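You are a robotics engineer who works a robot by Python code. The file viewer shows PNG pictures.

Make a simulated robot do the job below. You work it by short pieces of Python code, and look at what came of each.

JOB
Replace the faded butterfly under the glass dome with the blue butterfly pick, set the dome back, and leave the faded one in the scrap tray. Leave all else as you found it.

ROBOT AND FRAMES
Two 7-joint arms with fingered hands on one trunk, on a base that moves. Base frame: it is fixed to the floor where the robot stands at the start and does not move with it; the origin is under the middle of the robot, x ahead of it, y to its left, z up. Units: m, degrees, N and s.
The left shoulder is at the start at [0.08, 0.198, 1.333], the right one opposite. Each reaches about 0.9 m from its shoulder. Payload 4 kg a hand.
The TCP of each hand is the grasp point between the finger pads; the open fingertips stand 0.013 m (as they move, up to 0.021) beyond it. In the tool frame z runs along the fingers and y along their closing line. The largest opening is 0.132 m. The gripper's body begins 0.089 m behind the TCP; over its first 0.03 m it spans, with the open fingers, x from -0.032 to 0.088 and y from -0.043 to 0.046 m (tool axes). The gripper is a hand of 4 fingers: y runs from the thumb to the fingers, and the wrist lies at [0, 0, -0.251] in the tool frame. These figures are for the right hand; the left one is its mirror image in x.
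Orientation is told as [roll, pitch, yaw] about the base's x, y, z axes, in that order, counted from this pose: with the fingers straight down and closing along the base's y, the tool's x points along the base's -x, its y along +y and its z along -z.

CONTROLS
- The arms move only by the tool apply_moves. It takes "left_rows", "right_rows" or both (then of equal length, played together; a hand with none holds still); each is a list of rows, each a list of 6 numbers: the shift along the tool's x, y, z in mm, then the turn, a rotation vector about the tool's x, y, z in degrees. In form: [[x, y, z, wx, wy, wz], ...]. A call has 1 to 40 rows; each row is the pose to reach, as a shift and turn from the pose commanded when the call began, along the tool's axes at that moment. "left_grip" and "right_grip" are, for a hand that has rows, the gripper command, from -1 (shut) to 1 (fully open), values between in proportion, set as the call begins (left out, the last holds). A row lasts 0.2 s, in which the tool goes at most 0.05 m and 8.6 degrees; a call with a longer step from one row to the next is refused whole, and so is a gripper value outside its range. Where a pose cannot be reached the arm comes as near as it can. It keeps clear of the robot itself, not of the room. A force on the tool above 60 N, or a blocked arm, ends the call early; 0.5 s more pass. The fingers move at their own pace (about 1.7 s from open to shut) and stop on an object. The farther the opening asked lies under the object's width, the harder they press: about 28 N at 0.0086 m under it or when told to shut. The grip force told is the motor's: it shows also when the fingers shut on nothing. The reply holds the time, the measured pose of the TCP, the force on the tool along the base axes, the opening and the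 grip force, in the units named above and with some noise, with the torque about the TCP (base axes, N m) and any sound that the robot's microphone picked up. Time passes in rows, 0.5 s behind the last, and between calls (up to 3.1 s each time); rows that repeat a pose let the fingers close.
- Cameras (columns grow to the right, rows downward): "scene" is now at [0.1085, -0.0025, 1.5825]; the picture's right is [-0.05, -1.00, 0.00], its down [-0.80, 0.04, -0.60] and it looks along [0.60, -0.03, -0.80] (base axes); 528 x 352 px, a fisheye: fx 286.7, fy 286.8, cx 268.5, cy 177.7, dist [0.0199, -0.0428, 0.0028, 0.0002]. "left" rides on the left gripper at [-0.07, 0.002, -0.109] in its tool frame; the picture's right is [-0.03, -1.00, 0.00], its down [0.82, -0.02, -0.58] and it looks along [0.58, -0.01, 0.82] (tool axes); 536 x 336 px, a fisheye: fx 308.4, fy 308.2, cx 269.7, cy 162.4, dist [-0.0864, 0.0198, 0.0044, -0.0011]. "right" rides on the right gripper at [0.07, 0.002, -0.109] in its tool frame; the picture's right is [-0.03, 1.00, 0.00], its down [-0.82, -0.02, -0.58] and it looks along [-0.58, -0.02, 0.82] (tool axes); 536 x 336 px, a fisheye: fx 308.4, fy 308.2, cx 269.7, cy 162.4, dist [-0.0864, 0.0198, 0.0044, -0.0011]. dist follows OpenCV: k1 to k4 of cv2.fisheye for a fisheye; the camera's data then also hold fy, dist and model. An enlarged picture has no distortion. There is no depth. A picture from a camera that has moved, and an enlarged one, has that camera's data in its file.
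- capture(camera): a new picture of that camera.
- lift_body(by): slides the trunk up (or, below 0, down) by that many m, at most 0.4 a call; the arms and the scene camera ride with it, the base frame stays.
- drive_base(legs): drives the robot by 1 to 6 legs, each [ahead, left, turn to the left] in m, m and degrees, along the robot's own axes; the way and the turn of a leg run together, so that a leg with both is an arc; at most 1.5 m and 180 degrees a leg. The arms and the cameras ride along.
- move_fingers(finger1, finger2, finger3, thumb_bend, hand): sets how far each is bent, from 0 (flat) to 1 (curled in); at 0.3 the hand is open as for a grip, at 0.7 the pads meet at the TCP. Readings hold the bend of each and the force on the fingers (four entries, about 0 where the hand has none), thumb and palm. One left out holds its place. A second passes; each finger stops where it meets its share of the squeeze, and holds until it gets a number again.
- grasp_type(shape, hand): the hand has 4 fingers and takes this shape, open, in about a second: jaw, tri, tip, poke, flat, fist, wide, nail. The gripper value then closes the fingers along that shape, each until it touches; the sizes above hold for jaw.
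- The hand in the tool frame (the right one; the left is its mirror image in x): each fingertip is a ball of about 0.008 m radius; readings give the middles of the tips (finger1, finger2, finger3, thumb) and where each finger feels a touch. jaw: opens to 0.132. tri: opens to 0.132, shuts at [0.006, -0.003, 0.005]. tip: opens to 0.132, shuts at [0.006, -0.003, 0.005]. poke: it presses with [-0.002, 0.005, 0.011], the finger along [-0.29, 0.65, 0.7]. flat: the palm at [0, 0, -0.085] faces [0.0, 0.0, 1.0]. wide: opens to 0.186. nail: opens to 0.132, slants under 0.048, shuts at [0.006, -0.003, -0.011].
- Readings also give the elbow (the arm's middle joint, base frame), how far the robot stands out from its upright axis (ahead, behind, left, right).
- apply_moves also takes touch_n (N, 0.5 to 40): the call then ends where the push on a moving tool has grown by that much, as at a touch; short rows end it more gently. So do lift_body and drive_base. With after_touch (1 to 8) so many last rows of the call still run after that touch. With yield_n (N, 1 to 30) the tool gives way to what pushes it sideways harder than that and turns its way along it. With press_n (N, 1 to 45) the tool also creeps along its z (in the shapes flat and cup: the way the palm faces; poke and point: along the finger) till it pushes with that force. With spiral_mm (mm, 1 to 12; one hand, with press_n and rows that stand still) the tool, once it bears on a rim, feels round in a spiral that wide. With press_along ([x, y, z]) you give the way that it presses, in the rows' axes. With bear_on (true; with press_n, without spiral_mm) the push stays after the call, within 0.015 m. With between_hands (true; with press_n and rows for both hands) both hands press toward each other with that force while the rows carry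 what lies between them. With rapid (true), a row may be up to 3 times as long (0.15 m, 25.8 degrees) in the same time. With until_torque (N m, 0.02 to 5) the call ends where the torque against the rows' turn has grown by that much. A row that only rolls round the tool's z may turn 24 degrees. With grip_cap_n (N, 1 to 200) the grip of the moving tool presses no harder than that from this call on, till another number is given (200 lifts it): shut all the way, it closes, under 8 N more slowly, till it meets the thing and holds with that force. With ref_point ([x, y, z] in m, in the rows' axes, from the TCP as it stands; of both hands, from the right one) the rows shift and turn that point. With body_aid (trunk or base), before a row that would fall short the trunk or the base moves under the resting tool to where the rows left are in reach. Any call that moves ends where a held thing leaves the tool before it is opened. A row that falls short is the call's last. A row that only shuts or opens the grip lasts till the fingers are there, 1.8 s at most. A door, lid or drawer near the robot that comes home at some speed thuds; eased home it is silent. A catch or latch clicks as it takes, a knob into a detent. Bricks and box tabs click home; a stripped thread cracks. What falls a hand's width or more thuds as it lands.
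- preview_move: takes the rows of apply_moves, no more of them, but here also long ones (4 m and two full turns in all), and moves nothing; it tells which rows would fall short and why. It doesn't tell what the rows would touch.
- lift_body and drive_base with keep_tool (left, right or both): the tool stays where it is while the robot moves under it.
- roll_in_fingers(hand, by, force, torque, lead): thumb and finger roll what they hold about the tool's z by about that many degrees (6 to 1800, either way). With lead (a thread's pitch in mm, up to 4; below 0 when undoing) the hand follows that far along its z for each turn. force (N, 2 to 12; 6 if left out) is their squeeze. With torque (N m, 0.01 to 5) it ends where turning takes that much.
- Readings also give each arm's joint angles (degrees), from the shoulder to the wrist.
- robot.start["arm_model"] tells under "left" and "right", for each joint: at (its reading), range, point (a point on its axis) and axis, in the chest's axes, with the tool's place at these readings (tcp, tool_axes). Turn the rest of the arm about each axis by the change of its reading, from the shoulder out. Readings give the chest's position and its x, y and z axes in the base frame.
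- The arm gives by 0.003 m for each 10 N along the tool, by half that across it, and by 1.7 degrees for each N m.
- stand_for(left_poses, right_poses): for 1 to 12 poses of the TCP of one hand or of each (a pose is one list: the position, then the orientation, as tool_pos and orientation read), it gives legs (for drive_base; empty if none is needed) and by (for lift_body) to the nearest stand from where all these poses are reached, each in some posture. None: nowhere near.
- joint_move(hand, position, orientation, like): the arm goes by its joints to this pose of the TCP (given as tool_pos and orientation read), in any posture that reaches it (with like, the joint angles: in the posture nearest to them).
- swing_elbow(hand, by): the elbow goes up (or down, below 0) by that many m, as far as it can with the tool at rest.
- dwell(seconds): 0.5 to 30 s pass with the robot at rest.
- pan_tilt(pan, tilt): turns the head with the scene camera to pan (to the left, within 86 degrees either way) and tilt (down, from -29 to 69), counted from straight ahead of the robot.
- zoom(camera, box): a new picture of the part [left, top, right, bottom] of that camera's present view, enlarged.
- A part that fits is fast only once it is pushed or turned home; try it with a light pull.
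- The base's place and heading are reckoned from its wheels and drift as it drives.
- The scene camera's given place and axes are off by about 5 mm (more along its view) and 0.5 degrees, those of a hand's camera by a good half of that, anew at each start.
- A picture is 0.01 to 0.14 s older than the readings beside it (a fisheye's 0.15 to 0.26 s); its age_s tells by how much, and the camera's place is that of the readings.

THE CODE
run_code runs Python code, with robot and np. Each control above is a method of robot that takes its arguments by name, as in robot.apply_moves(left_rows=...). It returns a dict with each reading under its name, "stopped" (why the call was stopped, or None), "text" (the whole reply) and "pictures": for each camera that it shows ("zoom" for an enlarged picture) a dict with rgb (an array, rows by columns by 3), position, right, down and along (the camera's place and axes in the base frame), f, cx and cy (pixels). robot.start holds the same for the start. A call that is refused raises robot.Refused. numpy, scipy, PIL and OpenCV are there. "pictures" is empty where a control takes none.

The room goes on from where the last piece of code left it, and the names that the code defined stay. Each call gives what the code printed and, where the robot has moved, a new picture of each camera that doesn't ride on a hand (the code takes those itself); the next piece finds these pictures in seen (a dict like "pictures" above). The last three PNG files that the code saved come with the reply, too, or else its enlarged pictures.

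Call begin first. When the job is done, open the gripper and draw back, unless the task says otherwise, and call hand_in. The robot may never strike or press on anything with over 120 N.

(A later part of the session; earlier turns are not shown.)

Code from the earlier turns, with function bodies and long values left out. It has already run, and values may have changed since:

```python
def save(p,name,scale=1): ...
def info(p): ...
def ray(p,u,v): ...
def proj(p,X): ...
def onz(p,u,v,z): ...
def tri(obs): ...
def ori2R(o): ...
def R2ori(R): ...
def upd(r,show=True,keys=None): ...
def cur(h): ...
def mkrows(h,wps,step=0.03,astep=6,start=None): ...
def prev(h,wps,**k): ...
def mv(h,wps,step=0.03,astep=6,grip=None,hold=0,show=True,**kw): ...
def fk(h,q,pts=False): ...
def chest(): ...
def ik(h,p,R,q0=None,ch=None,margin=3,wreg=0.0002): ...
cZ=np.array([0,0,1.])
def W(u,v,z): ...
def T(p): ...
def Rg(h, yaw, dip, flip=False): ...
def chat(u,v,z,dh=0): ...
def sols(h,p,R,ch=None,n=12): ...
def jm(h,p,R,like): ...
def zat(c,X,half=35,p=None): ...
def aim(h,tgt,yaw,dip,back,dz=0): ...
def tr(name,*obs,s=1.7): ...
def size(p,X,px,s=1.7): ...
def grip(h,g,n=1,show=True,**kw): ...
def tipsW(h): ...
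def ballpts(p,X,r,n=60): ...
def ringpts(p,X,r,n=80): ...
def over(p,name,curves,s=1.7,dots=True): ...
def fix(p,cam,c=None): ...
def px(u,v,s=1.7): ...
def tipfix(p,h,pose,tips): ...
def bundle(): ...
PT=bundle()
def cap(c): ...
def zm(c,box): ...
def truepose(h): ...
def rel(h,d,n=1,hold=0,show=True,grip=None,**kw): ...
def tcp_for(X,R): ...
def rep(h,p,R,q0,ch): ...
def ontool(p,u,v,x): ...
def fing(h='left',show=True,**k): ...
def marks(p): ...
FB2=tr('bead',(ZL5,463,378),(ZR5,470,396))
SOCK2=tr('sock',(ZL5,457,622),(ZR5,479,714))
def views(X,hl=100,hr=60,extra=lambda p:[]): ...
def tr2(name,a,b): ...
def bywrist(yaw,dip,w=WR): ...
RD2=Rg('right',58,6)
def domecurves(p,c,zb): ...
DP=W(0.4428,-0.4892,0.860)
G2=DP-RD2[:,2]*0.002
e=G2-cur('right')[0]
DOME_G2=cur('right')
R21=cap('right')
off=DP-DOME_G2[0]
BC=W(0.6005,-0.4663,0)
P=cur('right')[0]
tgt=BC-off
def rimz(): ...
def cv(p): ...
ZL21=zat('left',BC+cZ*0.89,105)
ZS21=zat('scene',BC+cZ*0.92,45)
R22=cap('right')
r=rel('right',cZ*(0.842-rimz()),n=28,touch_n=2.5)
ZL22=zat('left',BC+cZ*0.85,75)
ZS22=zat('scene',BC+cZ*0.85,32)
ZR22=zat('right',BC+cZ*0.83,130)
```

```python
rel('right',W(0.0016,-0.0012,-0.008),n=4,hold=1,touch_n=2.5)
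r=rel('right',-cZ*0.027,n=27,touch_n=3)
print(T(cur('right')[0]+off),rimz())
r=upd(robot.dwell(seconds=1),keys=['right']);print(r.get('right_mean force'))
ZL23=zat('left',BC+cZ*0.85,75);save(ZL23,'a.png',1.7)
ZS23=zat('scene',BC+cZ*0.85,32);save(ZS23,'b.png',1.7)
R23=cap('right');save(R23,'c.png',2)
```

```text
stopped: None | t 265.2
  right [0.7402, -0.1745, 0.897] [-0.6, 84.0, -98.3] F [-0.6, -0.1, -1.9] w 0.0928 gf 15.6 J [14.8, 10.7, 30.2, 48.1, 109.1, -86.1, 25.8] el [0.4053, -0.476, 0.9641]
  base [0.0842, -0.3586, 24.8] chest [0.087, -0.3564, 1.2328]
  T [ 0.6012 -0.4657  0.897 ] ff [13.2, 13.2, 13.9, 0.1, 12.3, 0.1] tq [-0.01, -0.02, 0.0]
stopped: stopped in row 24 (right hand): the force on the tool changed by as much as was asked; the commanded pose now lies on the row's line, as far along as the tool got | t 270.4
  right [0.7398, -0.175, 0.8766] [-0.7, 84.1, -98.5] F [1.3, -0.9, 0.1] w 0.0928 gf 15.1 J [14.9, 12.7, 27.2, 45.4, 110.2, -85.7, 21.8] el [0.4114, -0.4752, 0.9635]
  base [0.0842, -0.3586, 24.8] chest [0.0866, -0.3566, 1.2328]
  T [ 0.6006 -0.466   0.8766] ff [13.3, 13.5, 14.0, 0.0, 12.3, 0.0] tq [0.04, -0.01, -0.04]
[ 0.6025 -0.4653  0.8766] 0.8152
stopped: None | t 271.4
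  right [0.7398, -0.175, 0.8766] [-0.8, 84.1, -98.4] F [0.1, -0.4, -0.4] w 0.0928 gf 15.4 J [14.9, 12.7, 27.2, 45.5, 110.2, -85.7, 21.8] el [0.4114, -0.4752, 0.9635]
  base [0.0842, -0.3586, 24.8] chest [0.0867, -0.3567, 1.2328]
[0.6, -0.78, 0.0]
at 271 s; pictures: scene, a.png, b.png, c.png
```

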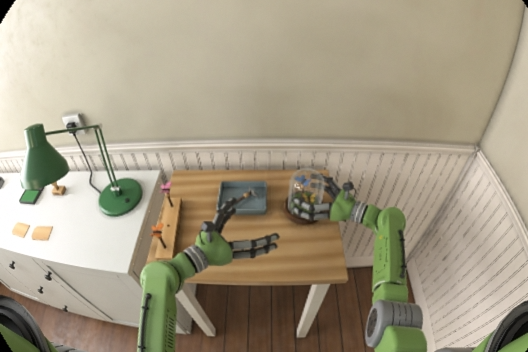

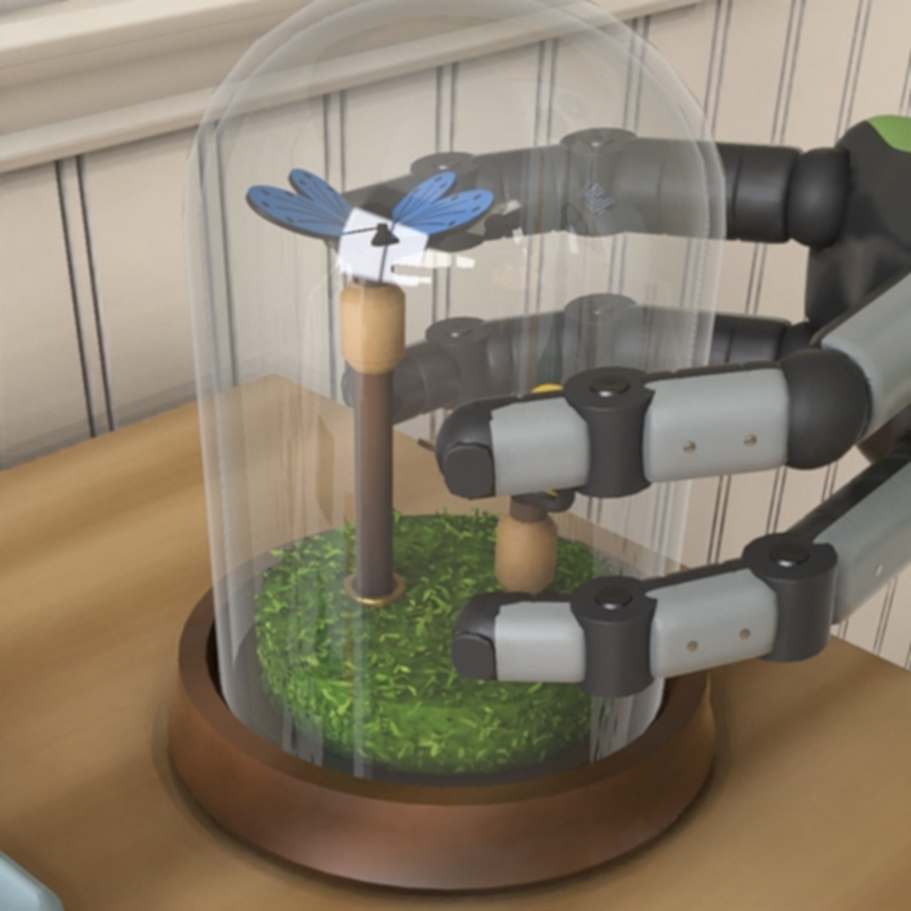

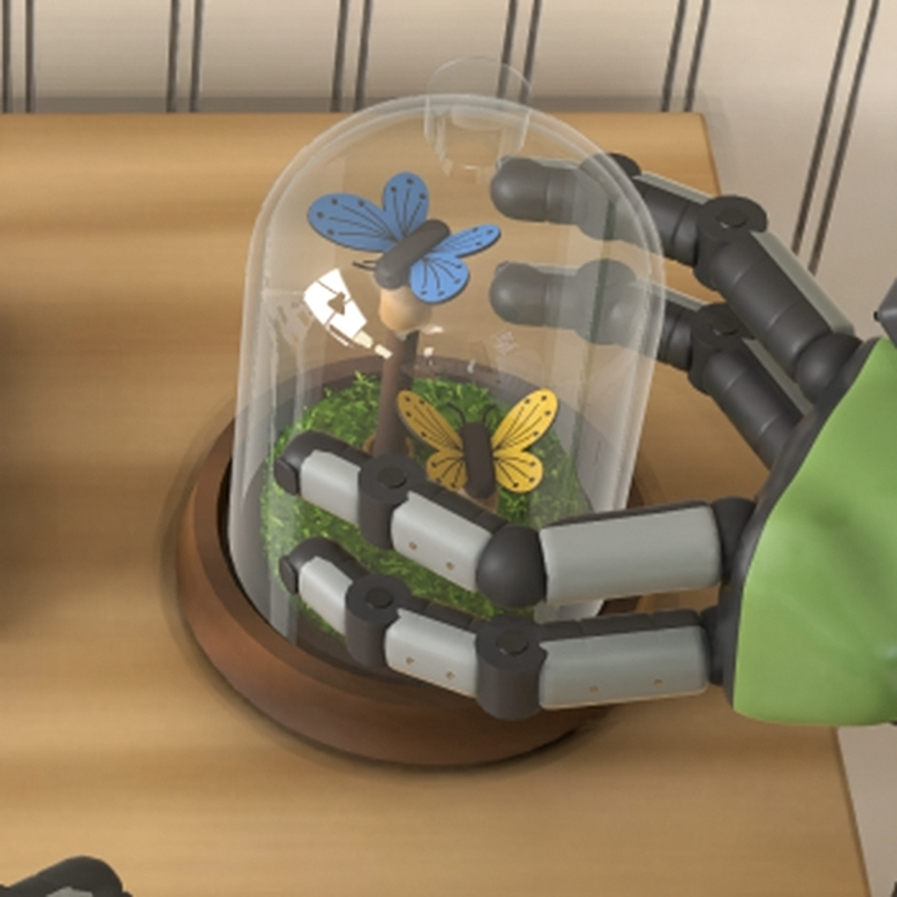

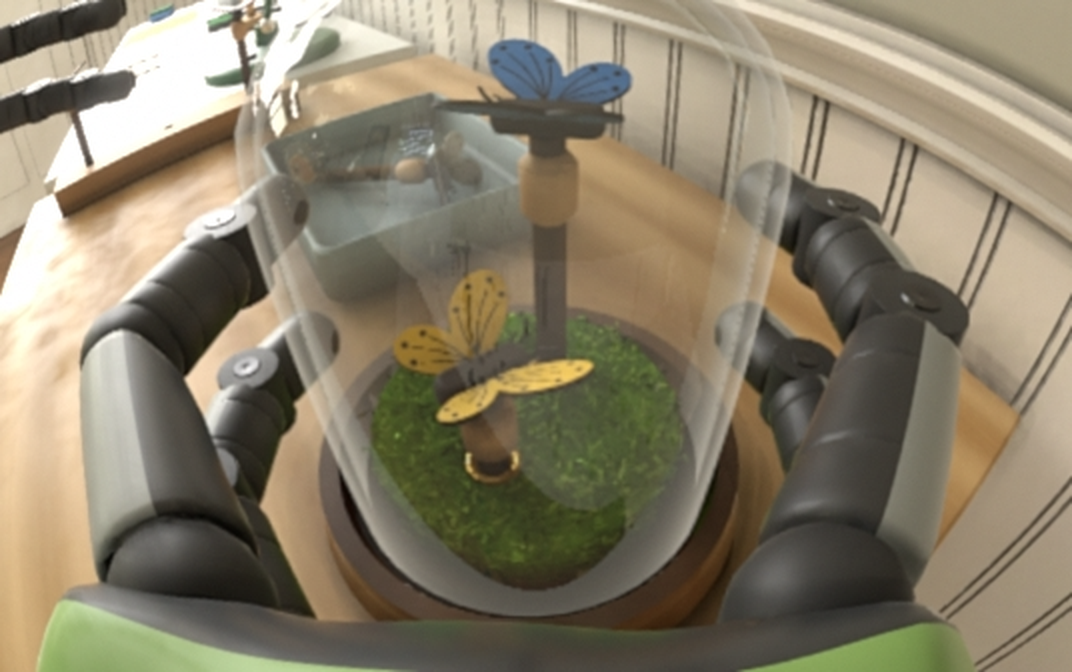

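```python
r=grip('right',1,n=5)
r=rel('right',-RD2[:,2]*0.11,n=11,hold=1)
mv('right',[aim('right',W(0.60,-0.466,0.93),58,8,0.18)],step=0.012,hold=2)
mv('left',[aim('left',W(0.601,-0.466,0.93),-45,8,0.21)],step=0.012,hold=2)
ZL24=zat('left',BC+cZ*0.89,90);save(ZL24,'a.png',1.7)
ZR24=zat('right',BC+cZ*0.89,95);save(ZR24,'b.png',1.7)
ZS24=zat('scene',BC+cZ*0.87,38);save(ZS24,'c.png',1.7)
```

```text
stopped: None | t 273.9
  right [0.7397, -0.1746, 0.8766] [-0.4, 83.9, -98.2] F [0.5, -0.1, -0.1] w 0.1312 gf 0.0 J [14.8, 12.7, 27.2, 45.5, 110.1, -85.7, 21.8] el [0.4114, -0.4752, 0.9635]
  base [0.0842, -0.3586, 24.8] chest [0.0866, -0.3565, 1.2328]
  tips [[0.0187, 0.0743, 0.0054], [-0.0175, 0.0739, 0.005], [-0.0182, -0.0737, 0.0052], [0.0184, -0.0751, 0.0055]] bend [0.3, 0.3, 0.3, 0.3] ff [0.0, 0.1, 0.0, 0.1, 0.0, 0.1]
stopped: None | t 276.4
  right [0.7266, -0.2829, 0.8867] [-0.4, 84.0, -98.0] F [0.0, 0.5, 0.3] w 0.1312 gf 0.1 J [28.1, 5.8, 32.4, 50.6, 116.5, -103.4, 31.5] el [0.3876, -0.5129, 0.9591]
  base [0.0842, -0.3586, 24.8] chest [0.0861, -0.3568, 1.2336]
  T [ 0.5439 -0.5587  0.8867] ff [0.1, 0.1, 0.0, 0.0, 0.0, 0.0] tq [-0.01, -0.02, 0.01]
stopped: None | t 278.9
  right [0.7164, -0.3525, 0.956] [1.5, 82.3, -96.2] F [0.2, -0.1, 0.1] w 0.1312 gf 0.0 J [36.9, 1.1, 42.5, 57.1, 123.0, -117.9, 49.4] el [0.3819, -0.5331, 0.9683]
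  base [0.0842, -0.3586, 24.8] chest [0.0862, -0.3568, 1.2336]
stopped: None | t 280.7
  left [0.5454, -0.1042, 0.9581] [-0.1, -82.1, -20.6] F [0.6, -1.3, -0.5] w 0.1319 gf 0.1 J [3.9, -55.2, 78.7, 72.4, 91.0, -59.6, 30.0] el [0.0372, -0.1658, 0.9974]
  base [0.0842, -0.3586, 24.8] chest [0.0861, -0.3569, 1.2336]
at 281 s; pictures: scene, a.png, b.png, c.png
```

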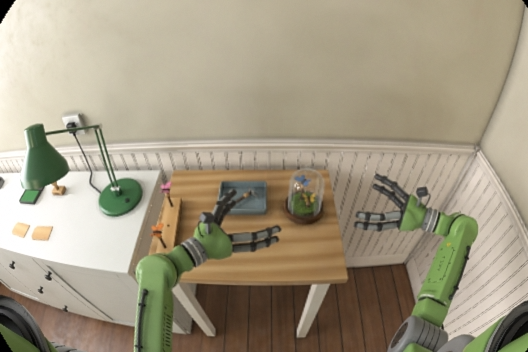

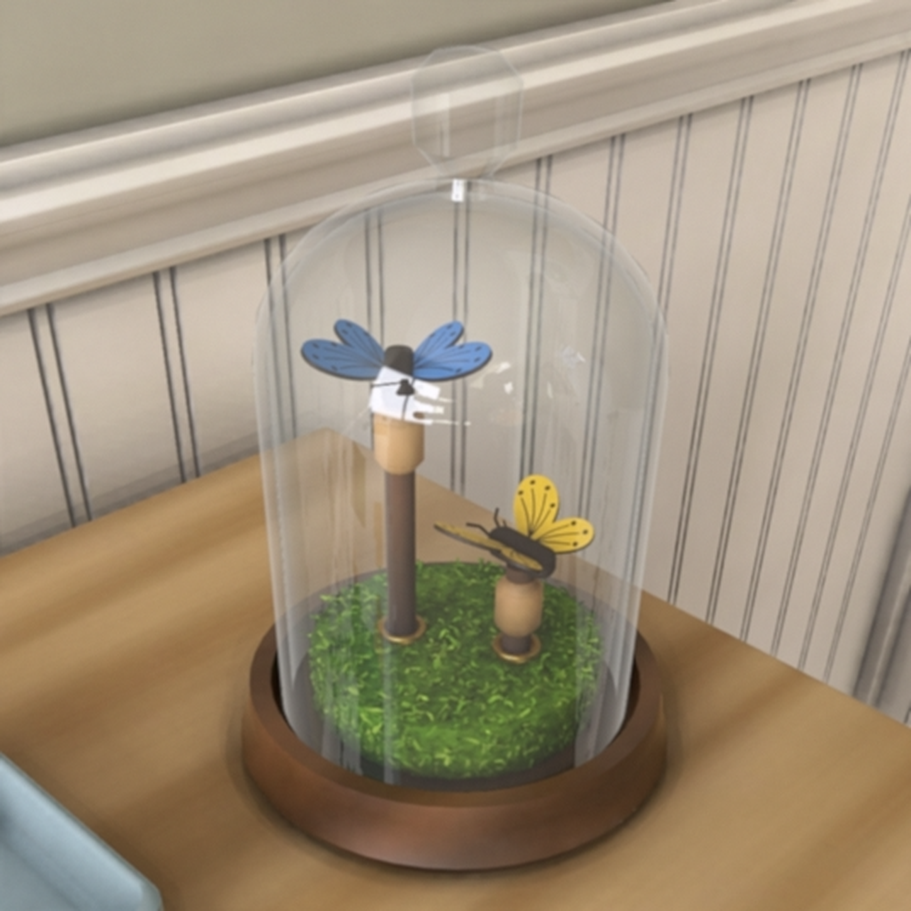

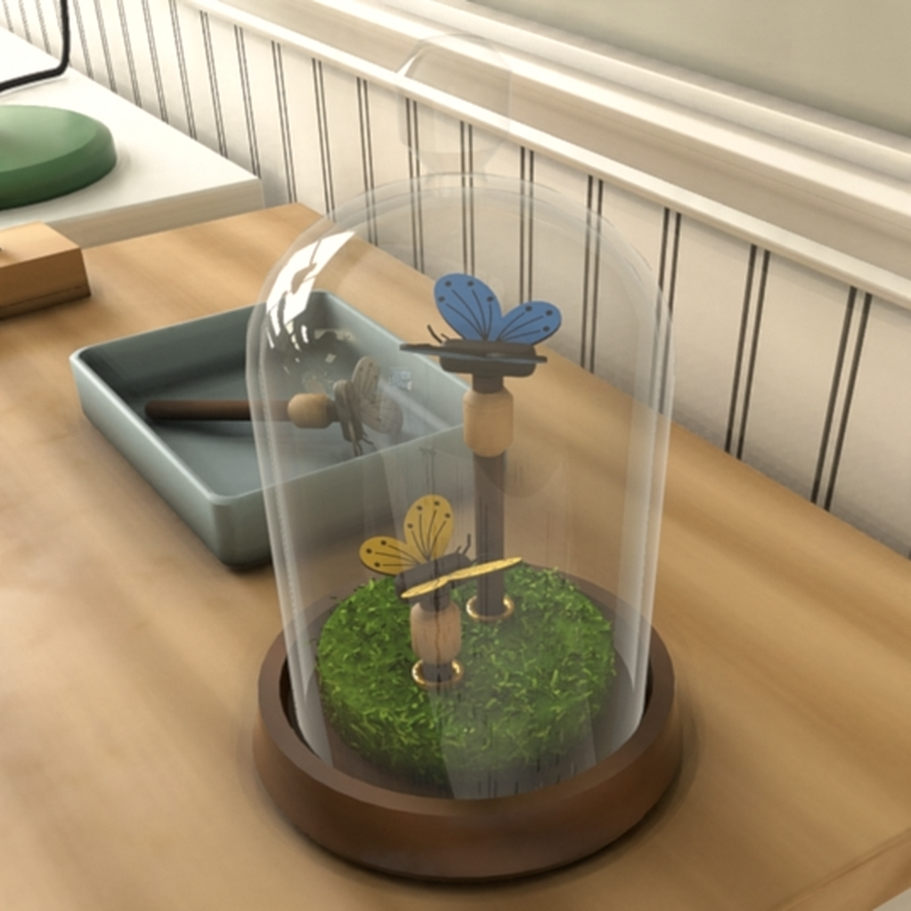

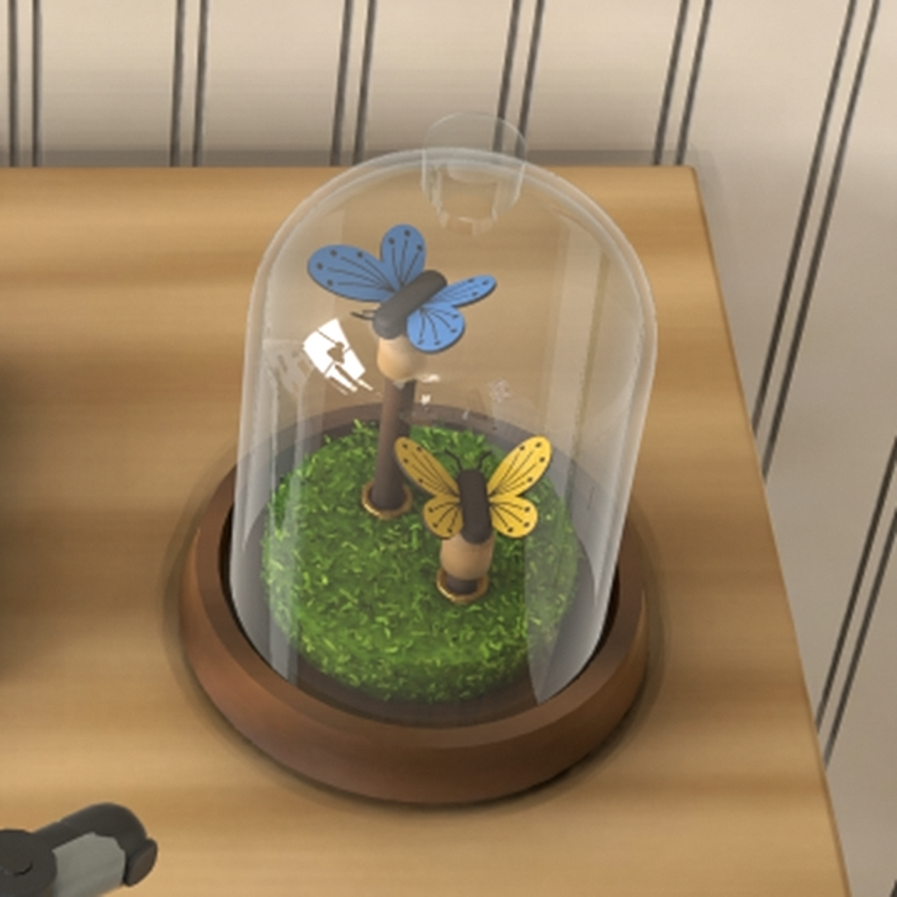

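```python
k=tr('knob',(ZL24,467,112),(ZR24,455,102),(ZS24,474,166)); s=tr('sock',(ZL24,402,628),(ZR24,490,607),(ZS24,387,498)); b=tr('bead',(ZL24,398,439),(ZR24,488,420))
print('knob-sock now',T(k-s),'before',T(PT['knob']-PT['sock'])); print('bead-sock now',T(b-s),'before',T(FB2-SOCK2))
upd(robot.lift_body(by=0.15))
upd(robot.drive_base(legs=[[-0.085,0,0]]))
robot.pan_tilt(pan=0,tilt=45)
Sf=cap('scene');save(Sf,'a.png',2)
save(zat('scene',W(.57,-.29,.82),95,Sf),'b.png',1.8)
save(cap('left'),'c.png',2)
```

```text
knob [ 0.6013 -0.4657  0.9645] [1.9, 1.5, 0.4]
sock [ 0.6143 -0.4568  0.8315] [1.7, 1.7, 0.1]
bead [ 0.6143 -0.4568  0.8884] [1.5, 1.5]
knob-sock now [-0.013  -0.0089  0.133 ] before [-0.0146 -0.0077  0.134 ]
bead-sock now [0.     0.     0.0569] before [-0.0001  0.0002  0.0566]
stopped: None | t 283.1
  left [0.5461, -0.1033, 1.1088] [-0.2, -82.2, -20.5] F [-0.4, -0.5, 0.1] w 0.1319 gf 0.1 J [3.9, -54.8, 77.9, 73.2, 90.6, -59.7, 30.8] el [0.0433, -0.1629, 1.1456]
  right [0.7172, -0.3525, 1.1037] [1.4, 82.4, -96.4] F [0.5, 0.0, 0.0] w 0.1312 gf 0.1 J [36.9, 0.7, 43.7, 56.1, 122.9, -117.8, 49.2] el [0.3823, -0.5343, 1.1171]
  base [0.0842, -0.3586, 24.8] chest [0.0865, -0.3573, 1.3813]
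stopped: None | t 284.8
  left [0.4634, -0.1419, 1.1105] [1.2, -82.3, -21.8] F [0.1, -0.1, -0.1] w 0.1319 gf 0.1 J [3.9, -54.8, 78.0, 73.3, 90.6, -59.7, 30.8] el [-0.0366, -0.1992, 1.1441]
  right [0.6329, -0.3892, 1.1064] [1.1, 82.3, -96.7] F [1.5, -0.4, 0.4] w 0.1312 gf 0.1 J [36.9, 0.6, 43.9, 56.2, 122.8, -118.0, 49.7] el [0.3011, -0.5714, 1.1179]
  base [0.0079, -0.3976, 24.6] chest [0.0039, -0.3961, 1.3818]
at 286 s; pictures: scene, a.png, b.png, c.png
```

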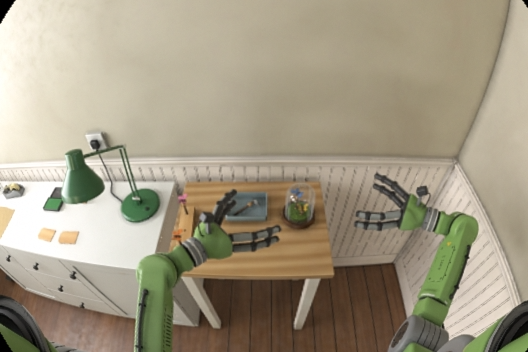

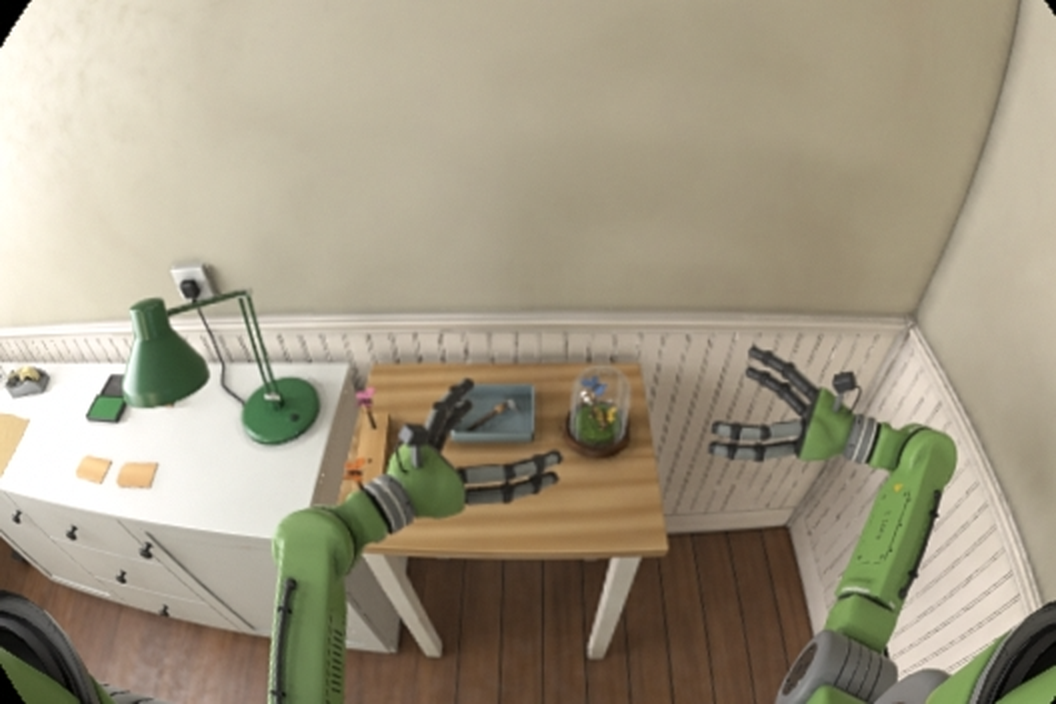

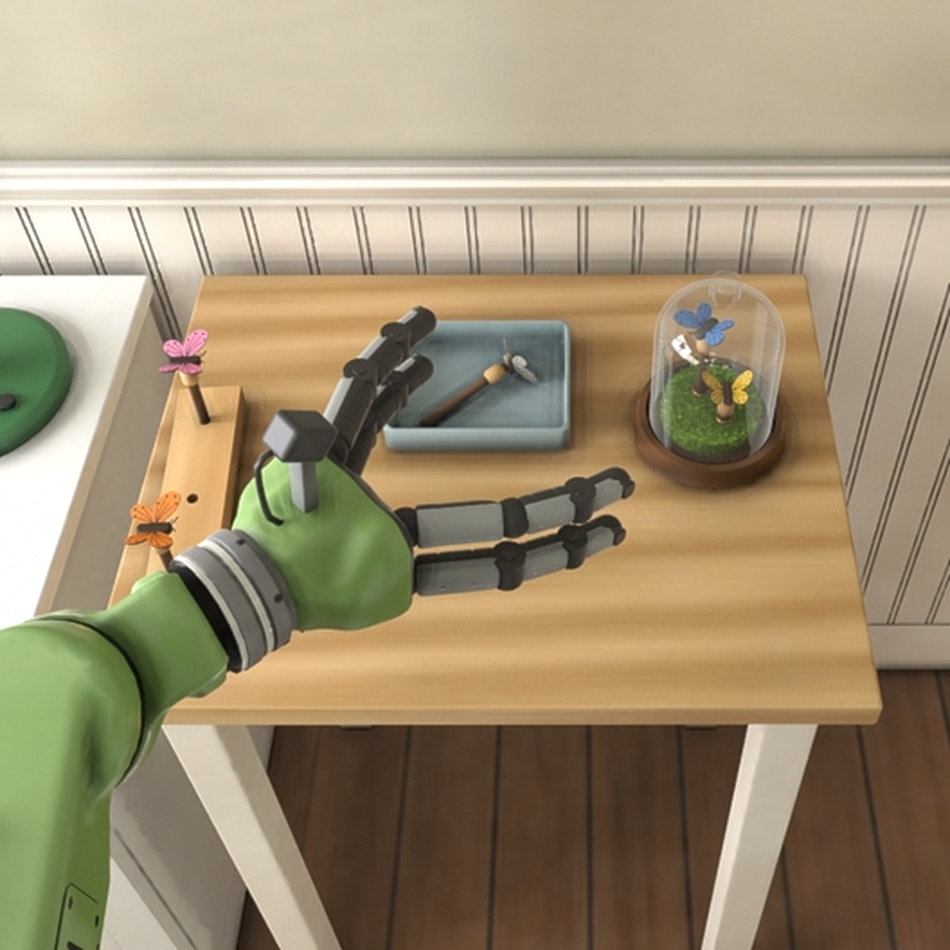

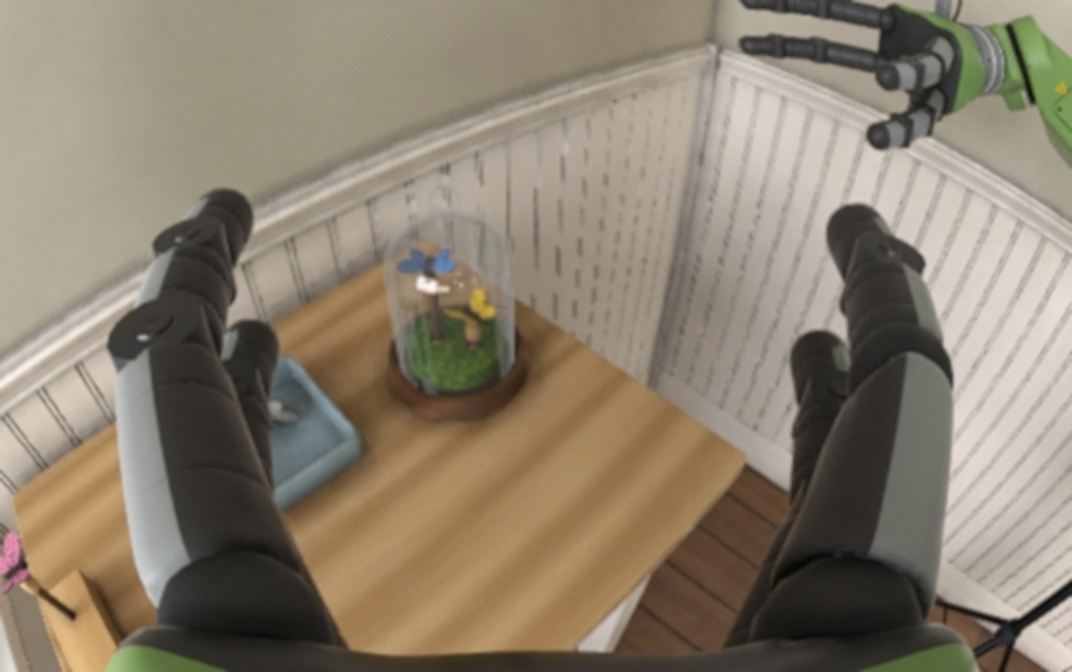

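Request:
hand_in()

```text
Handed in.
```

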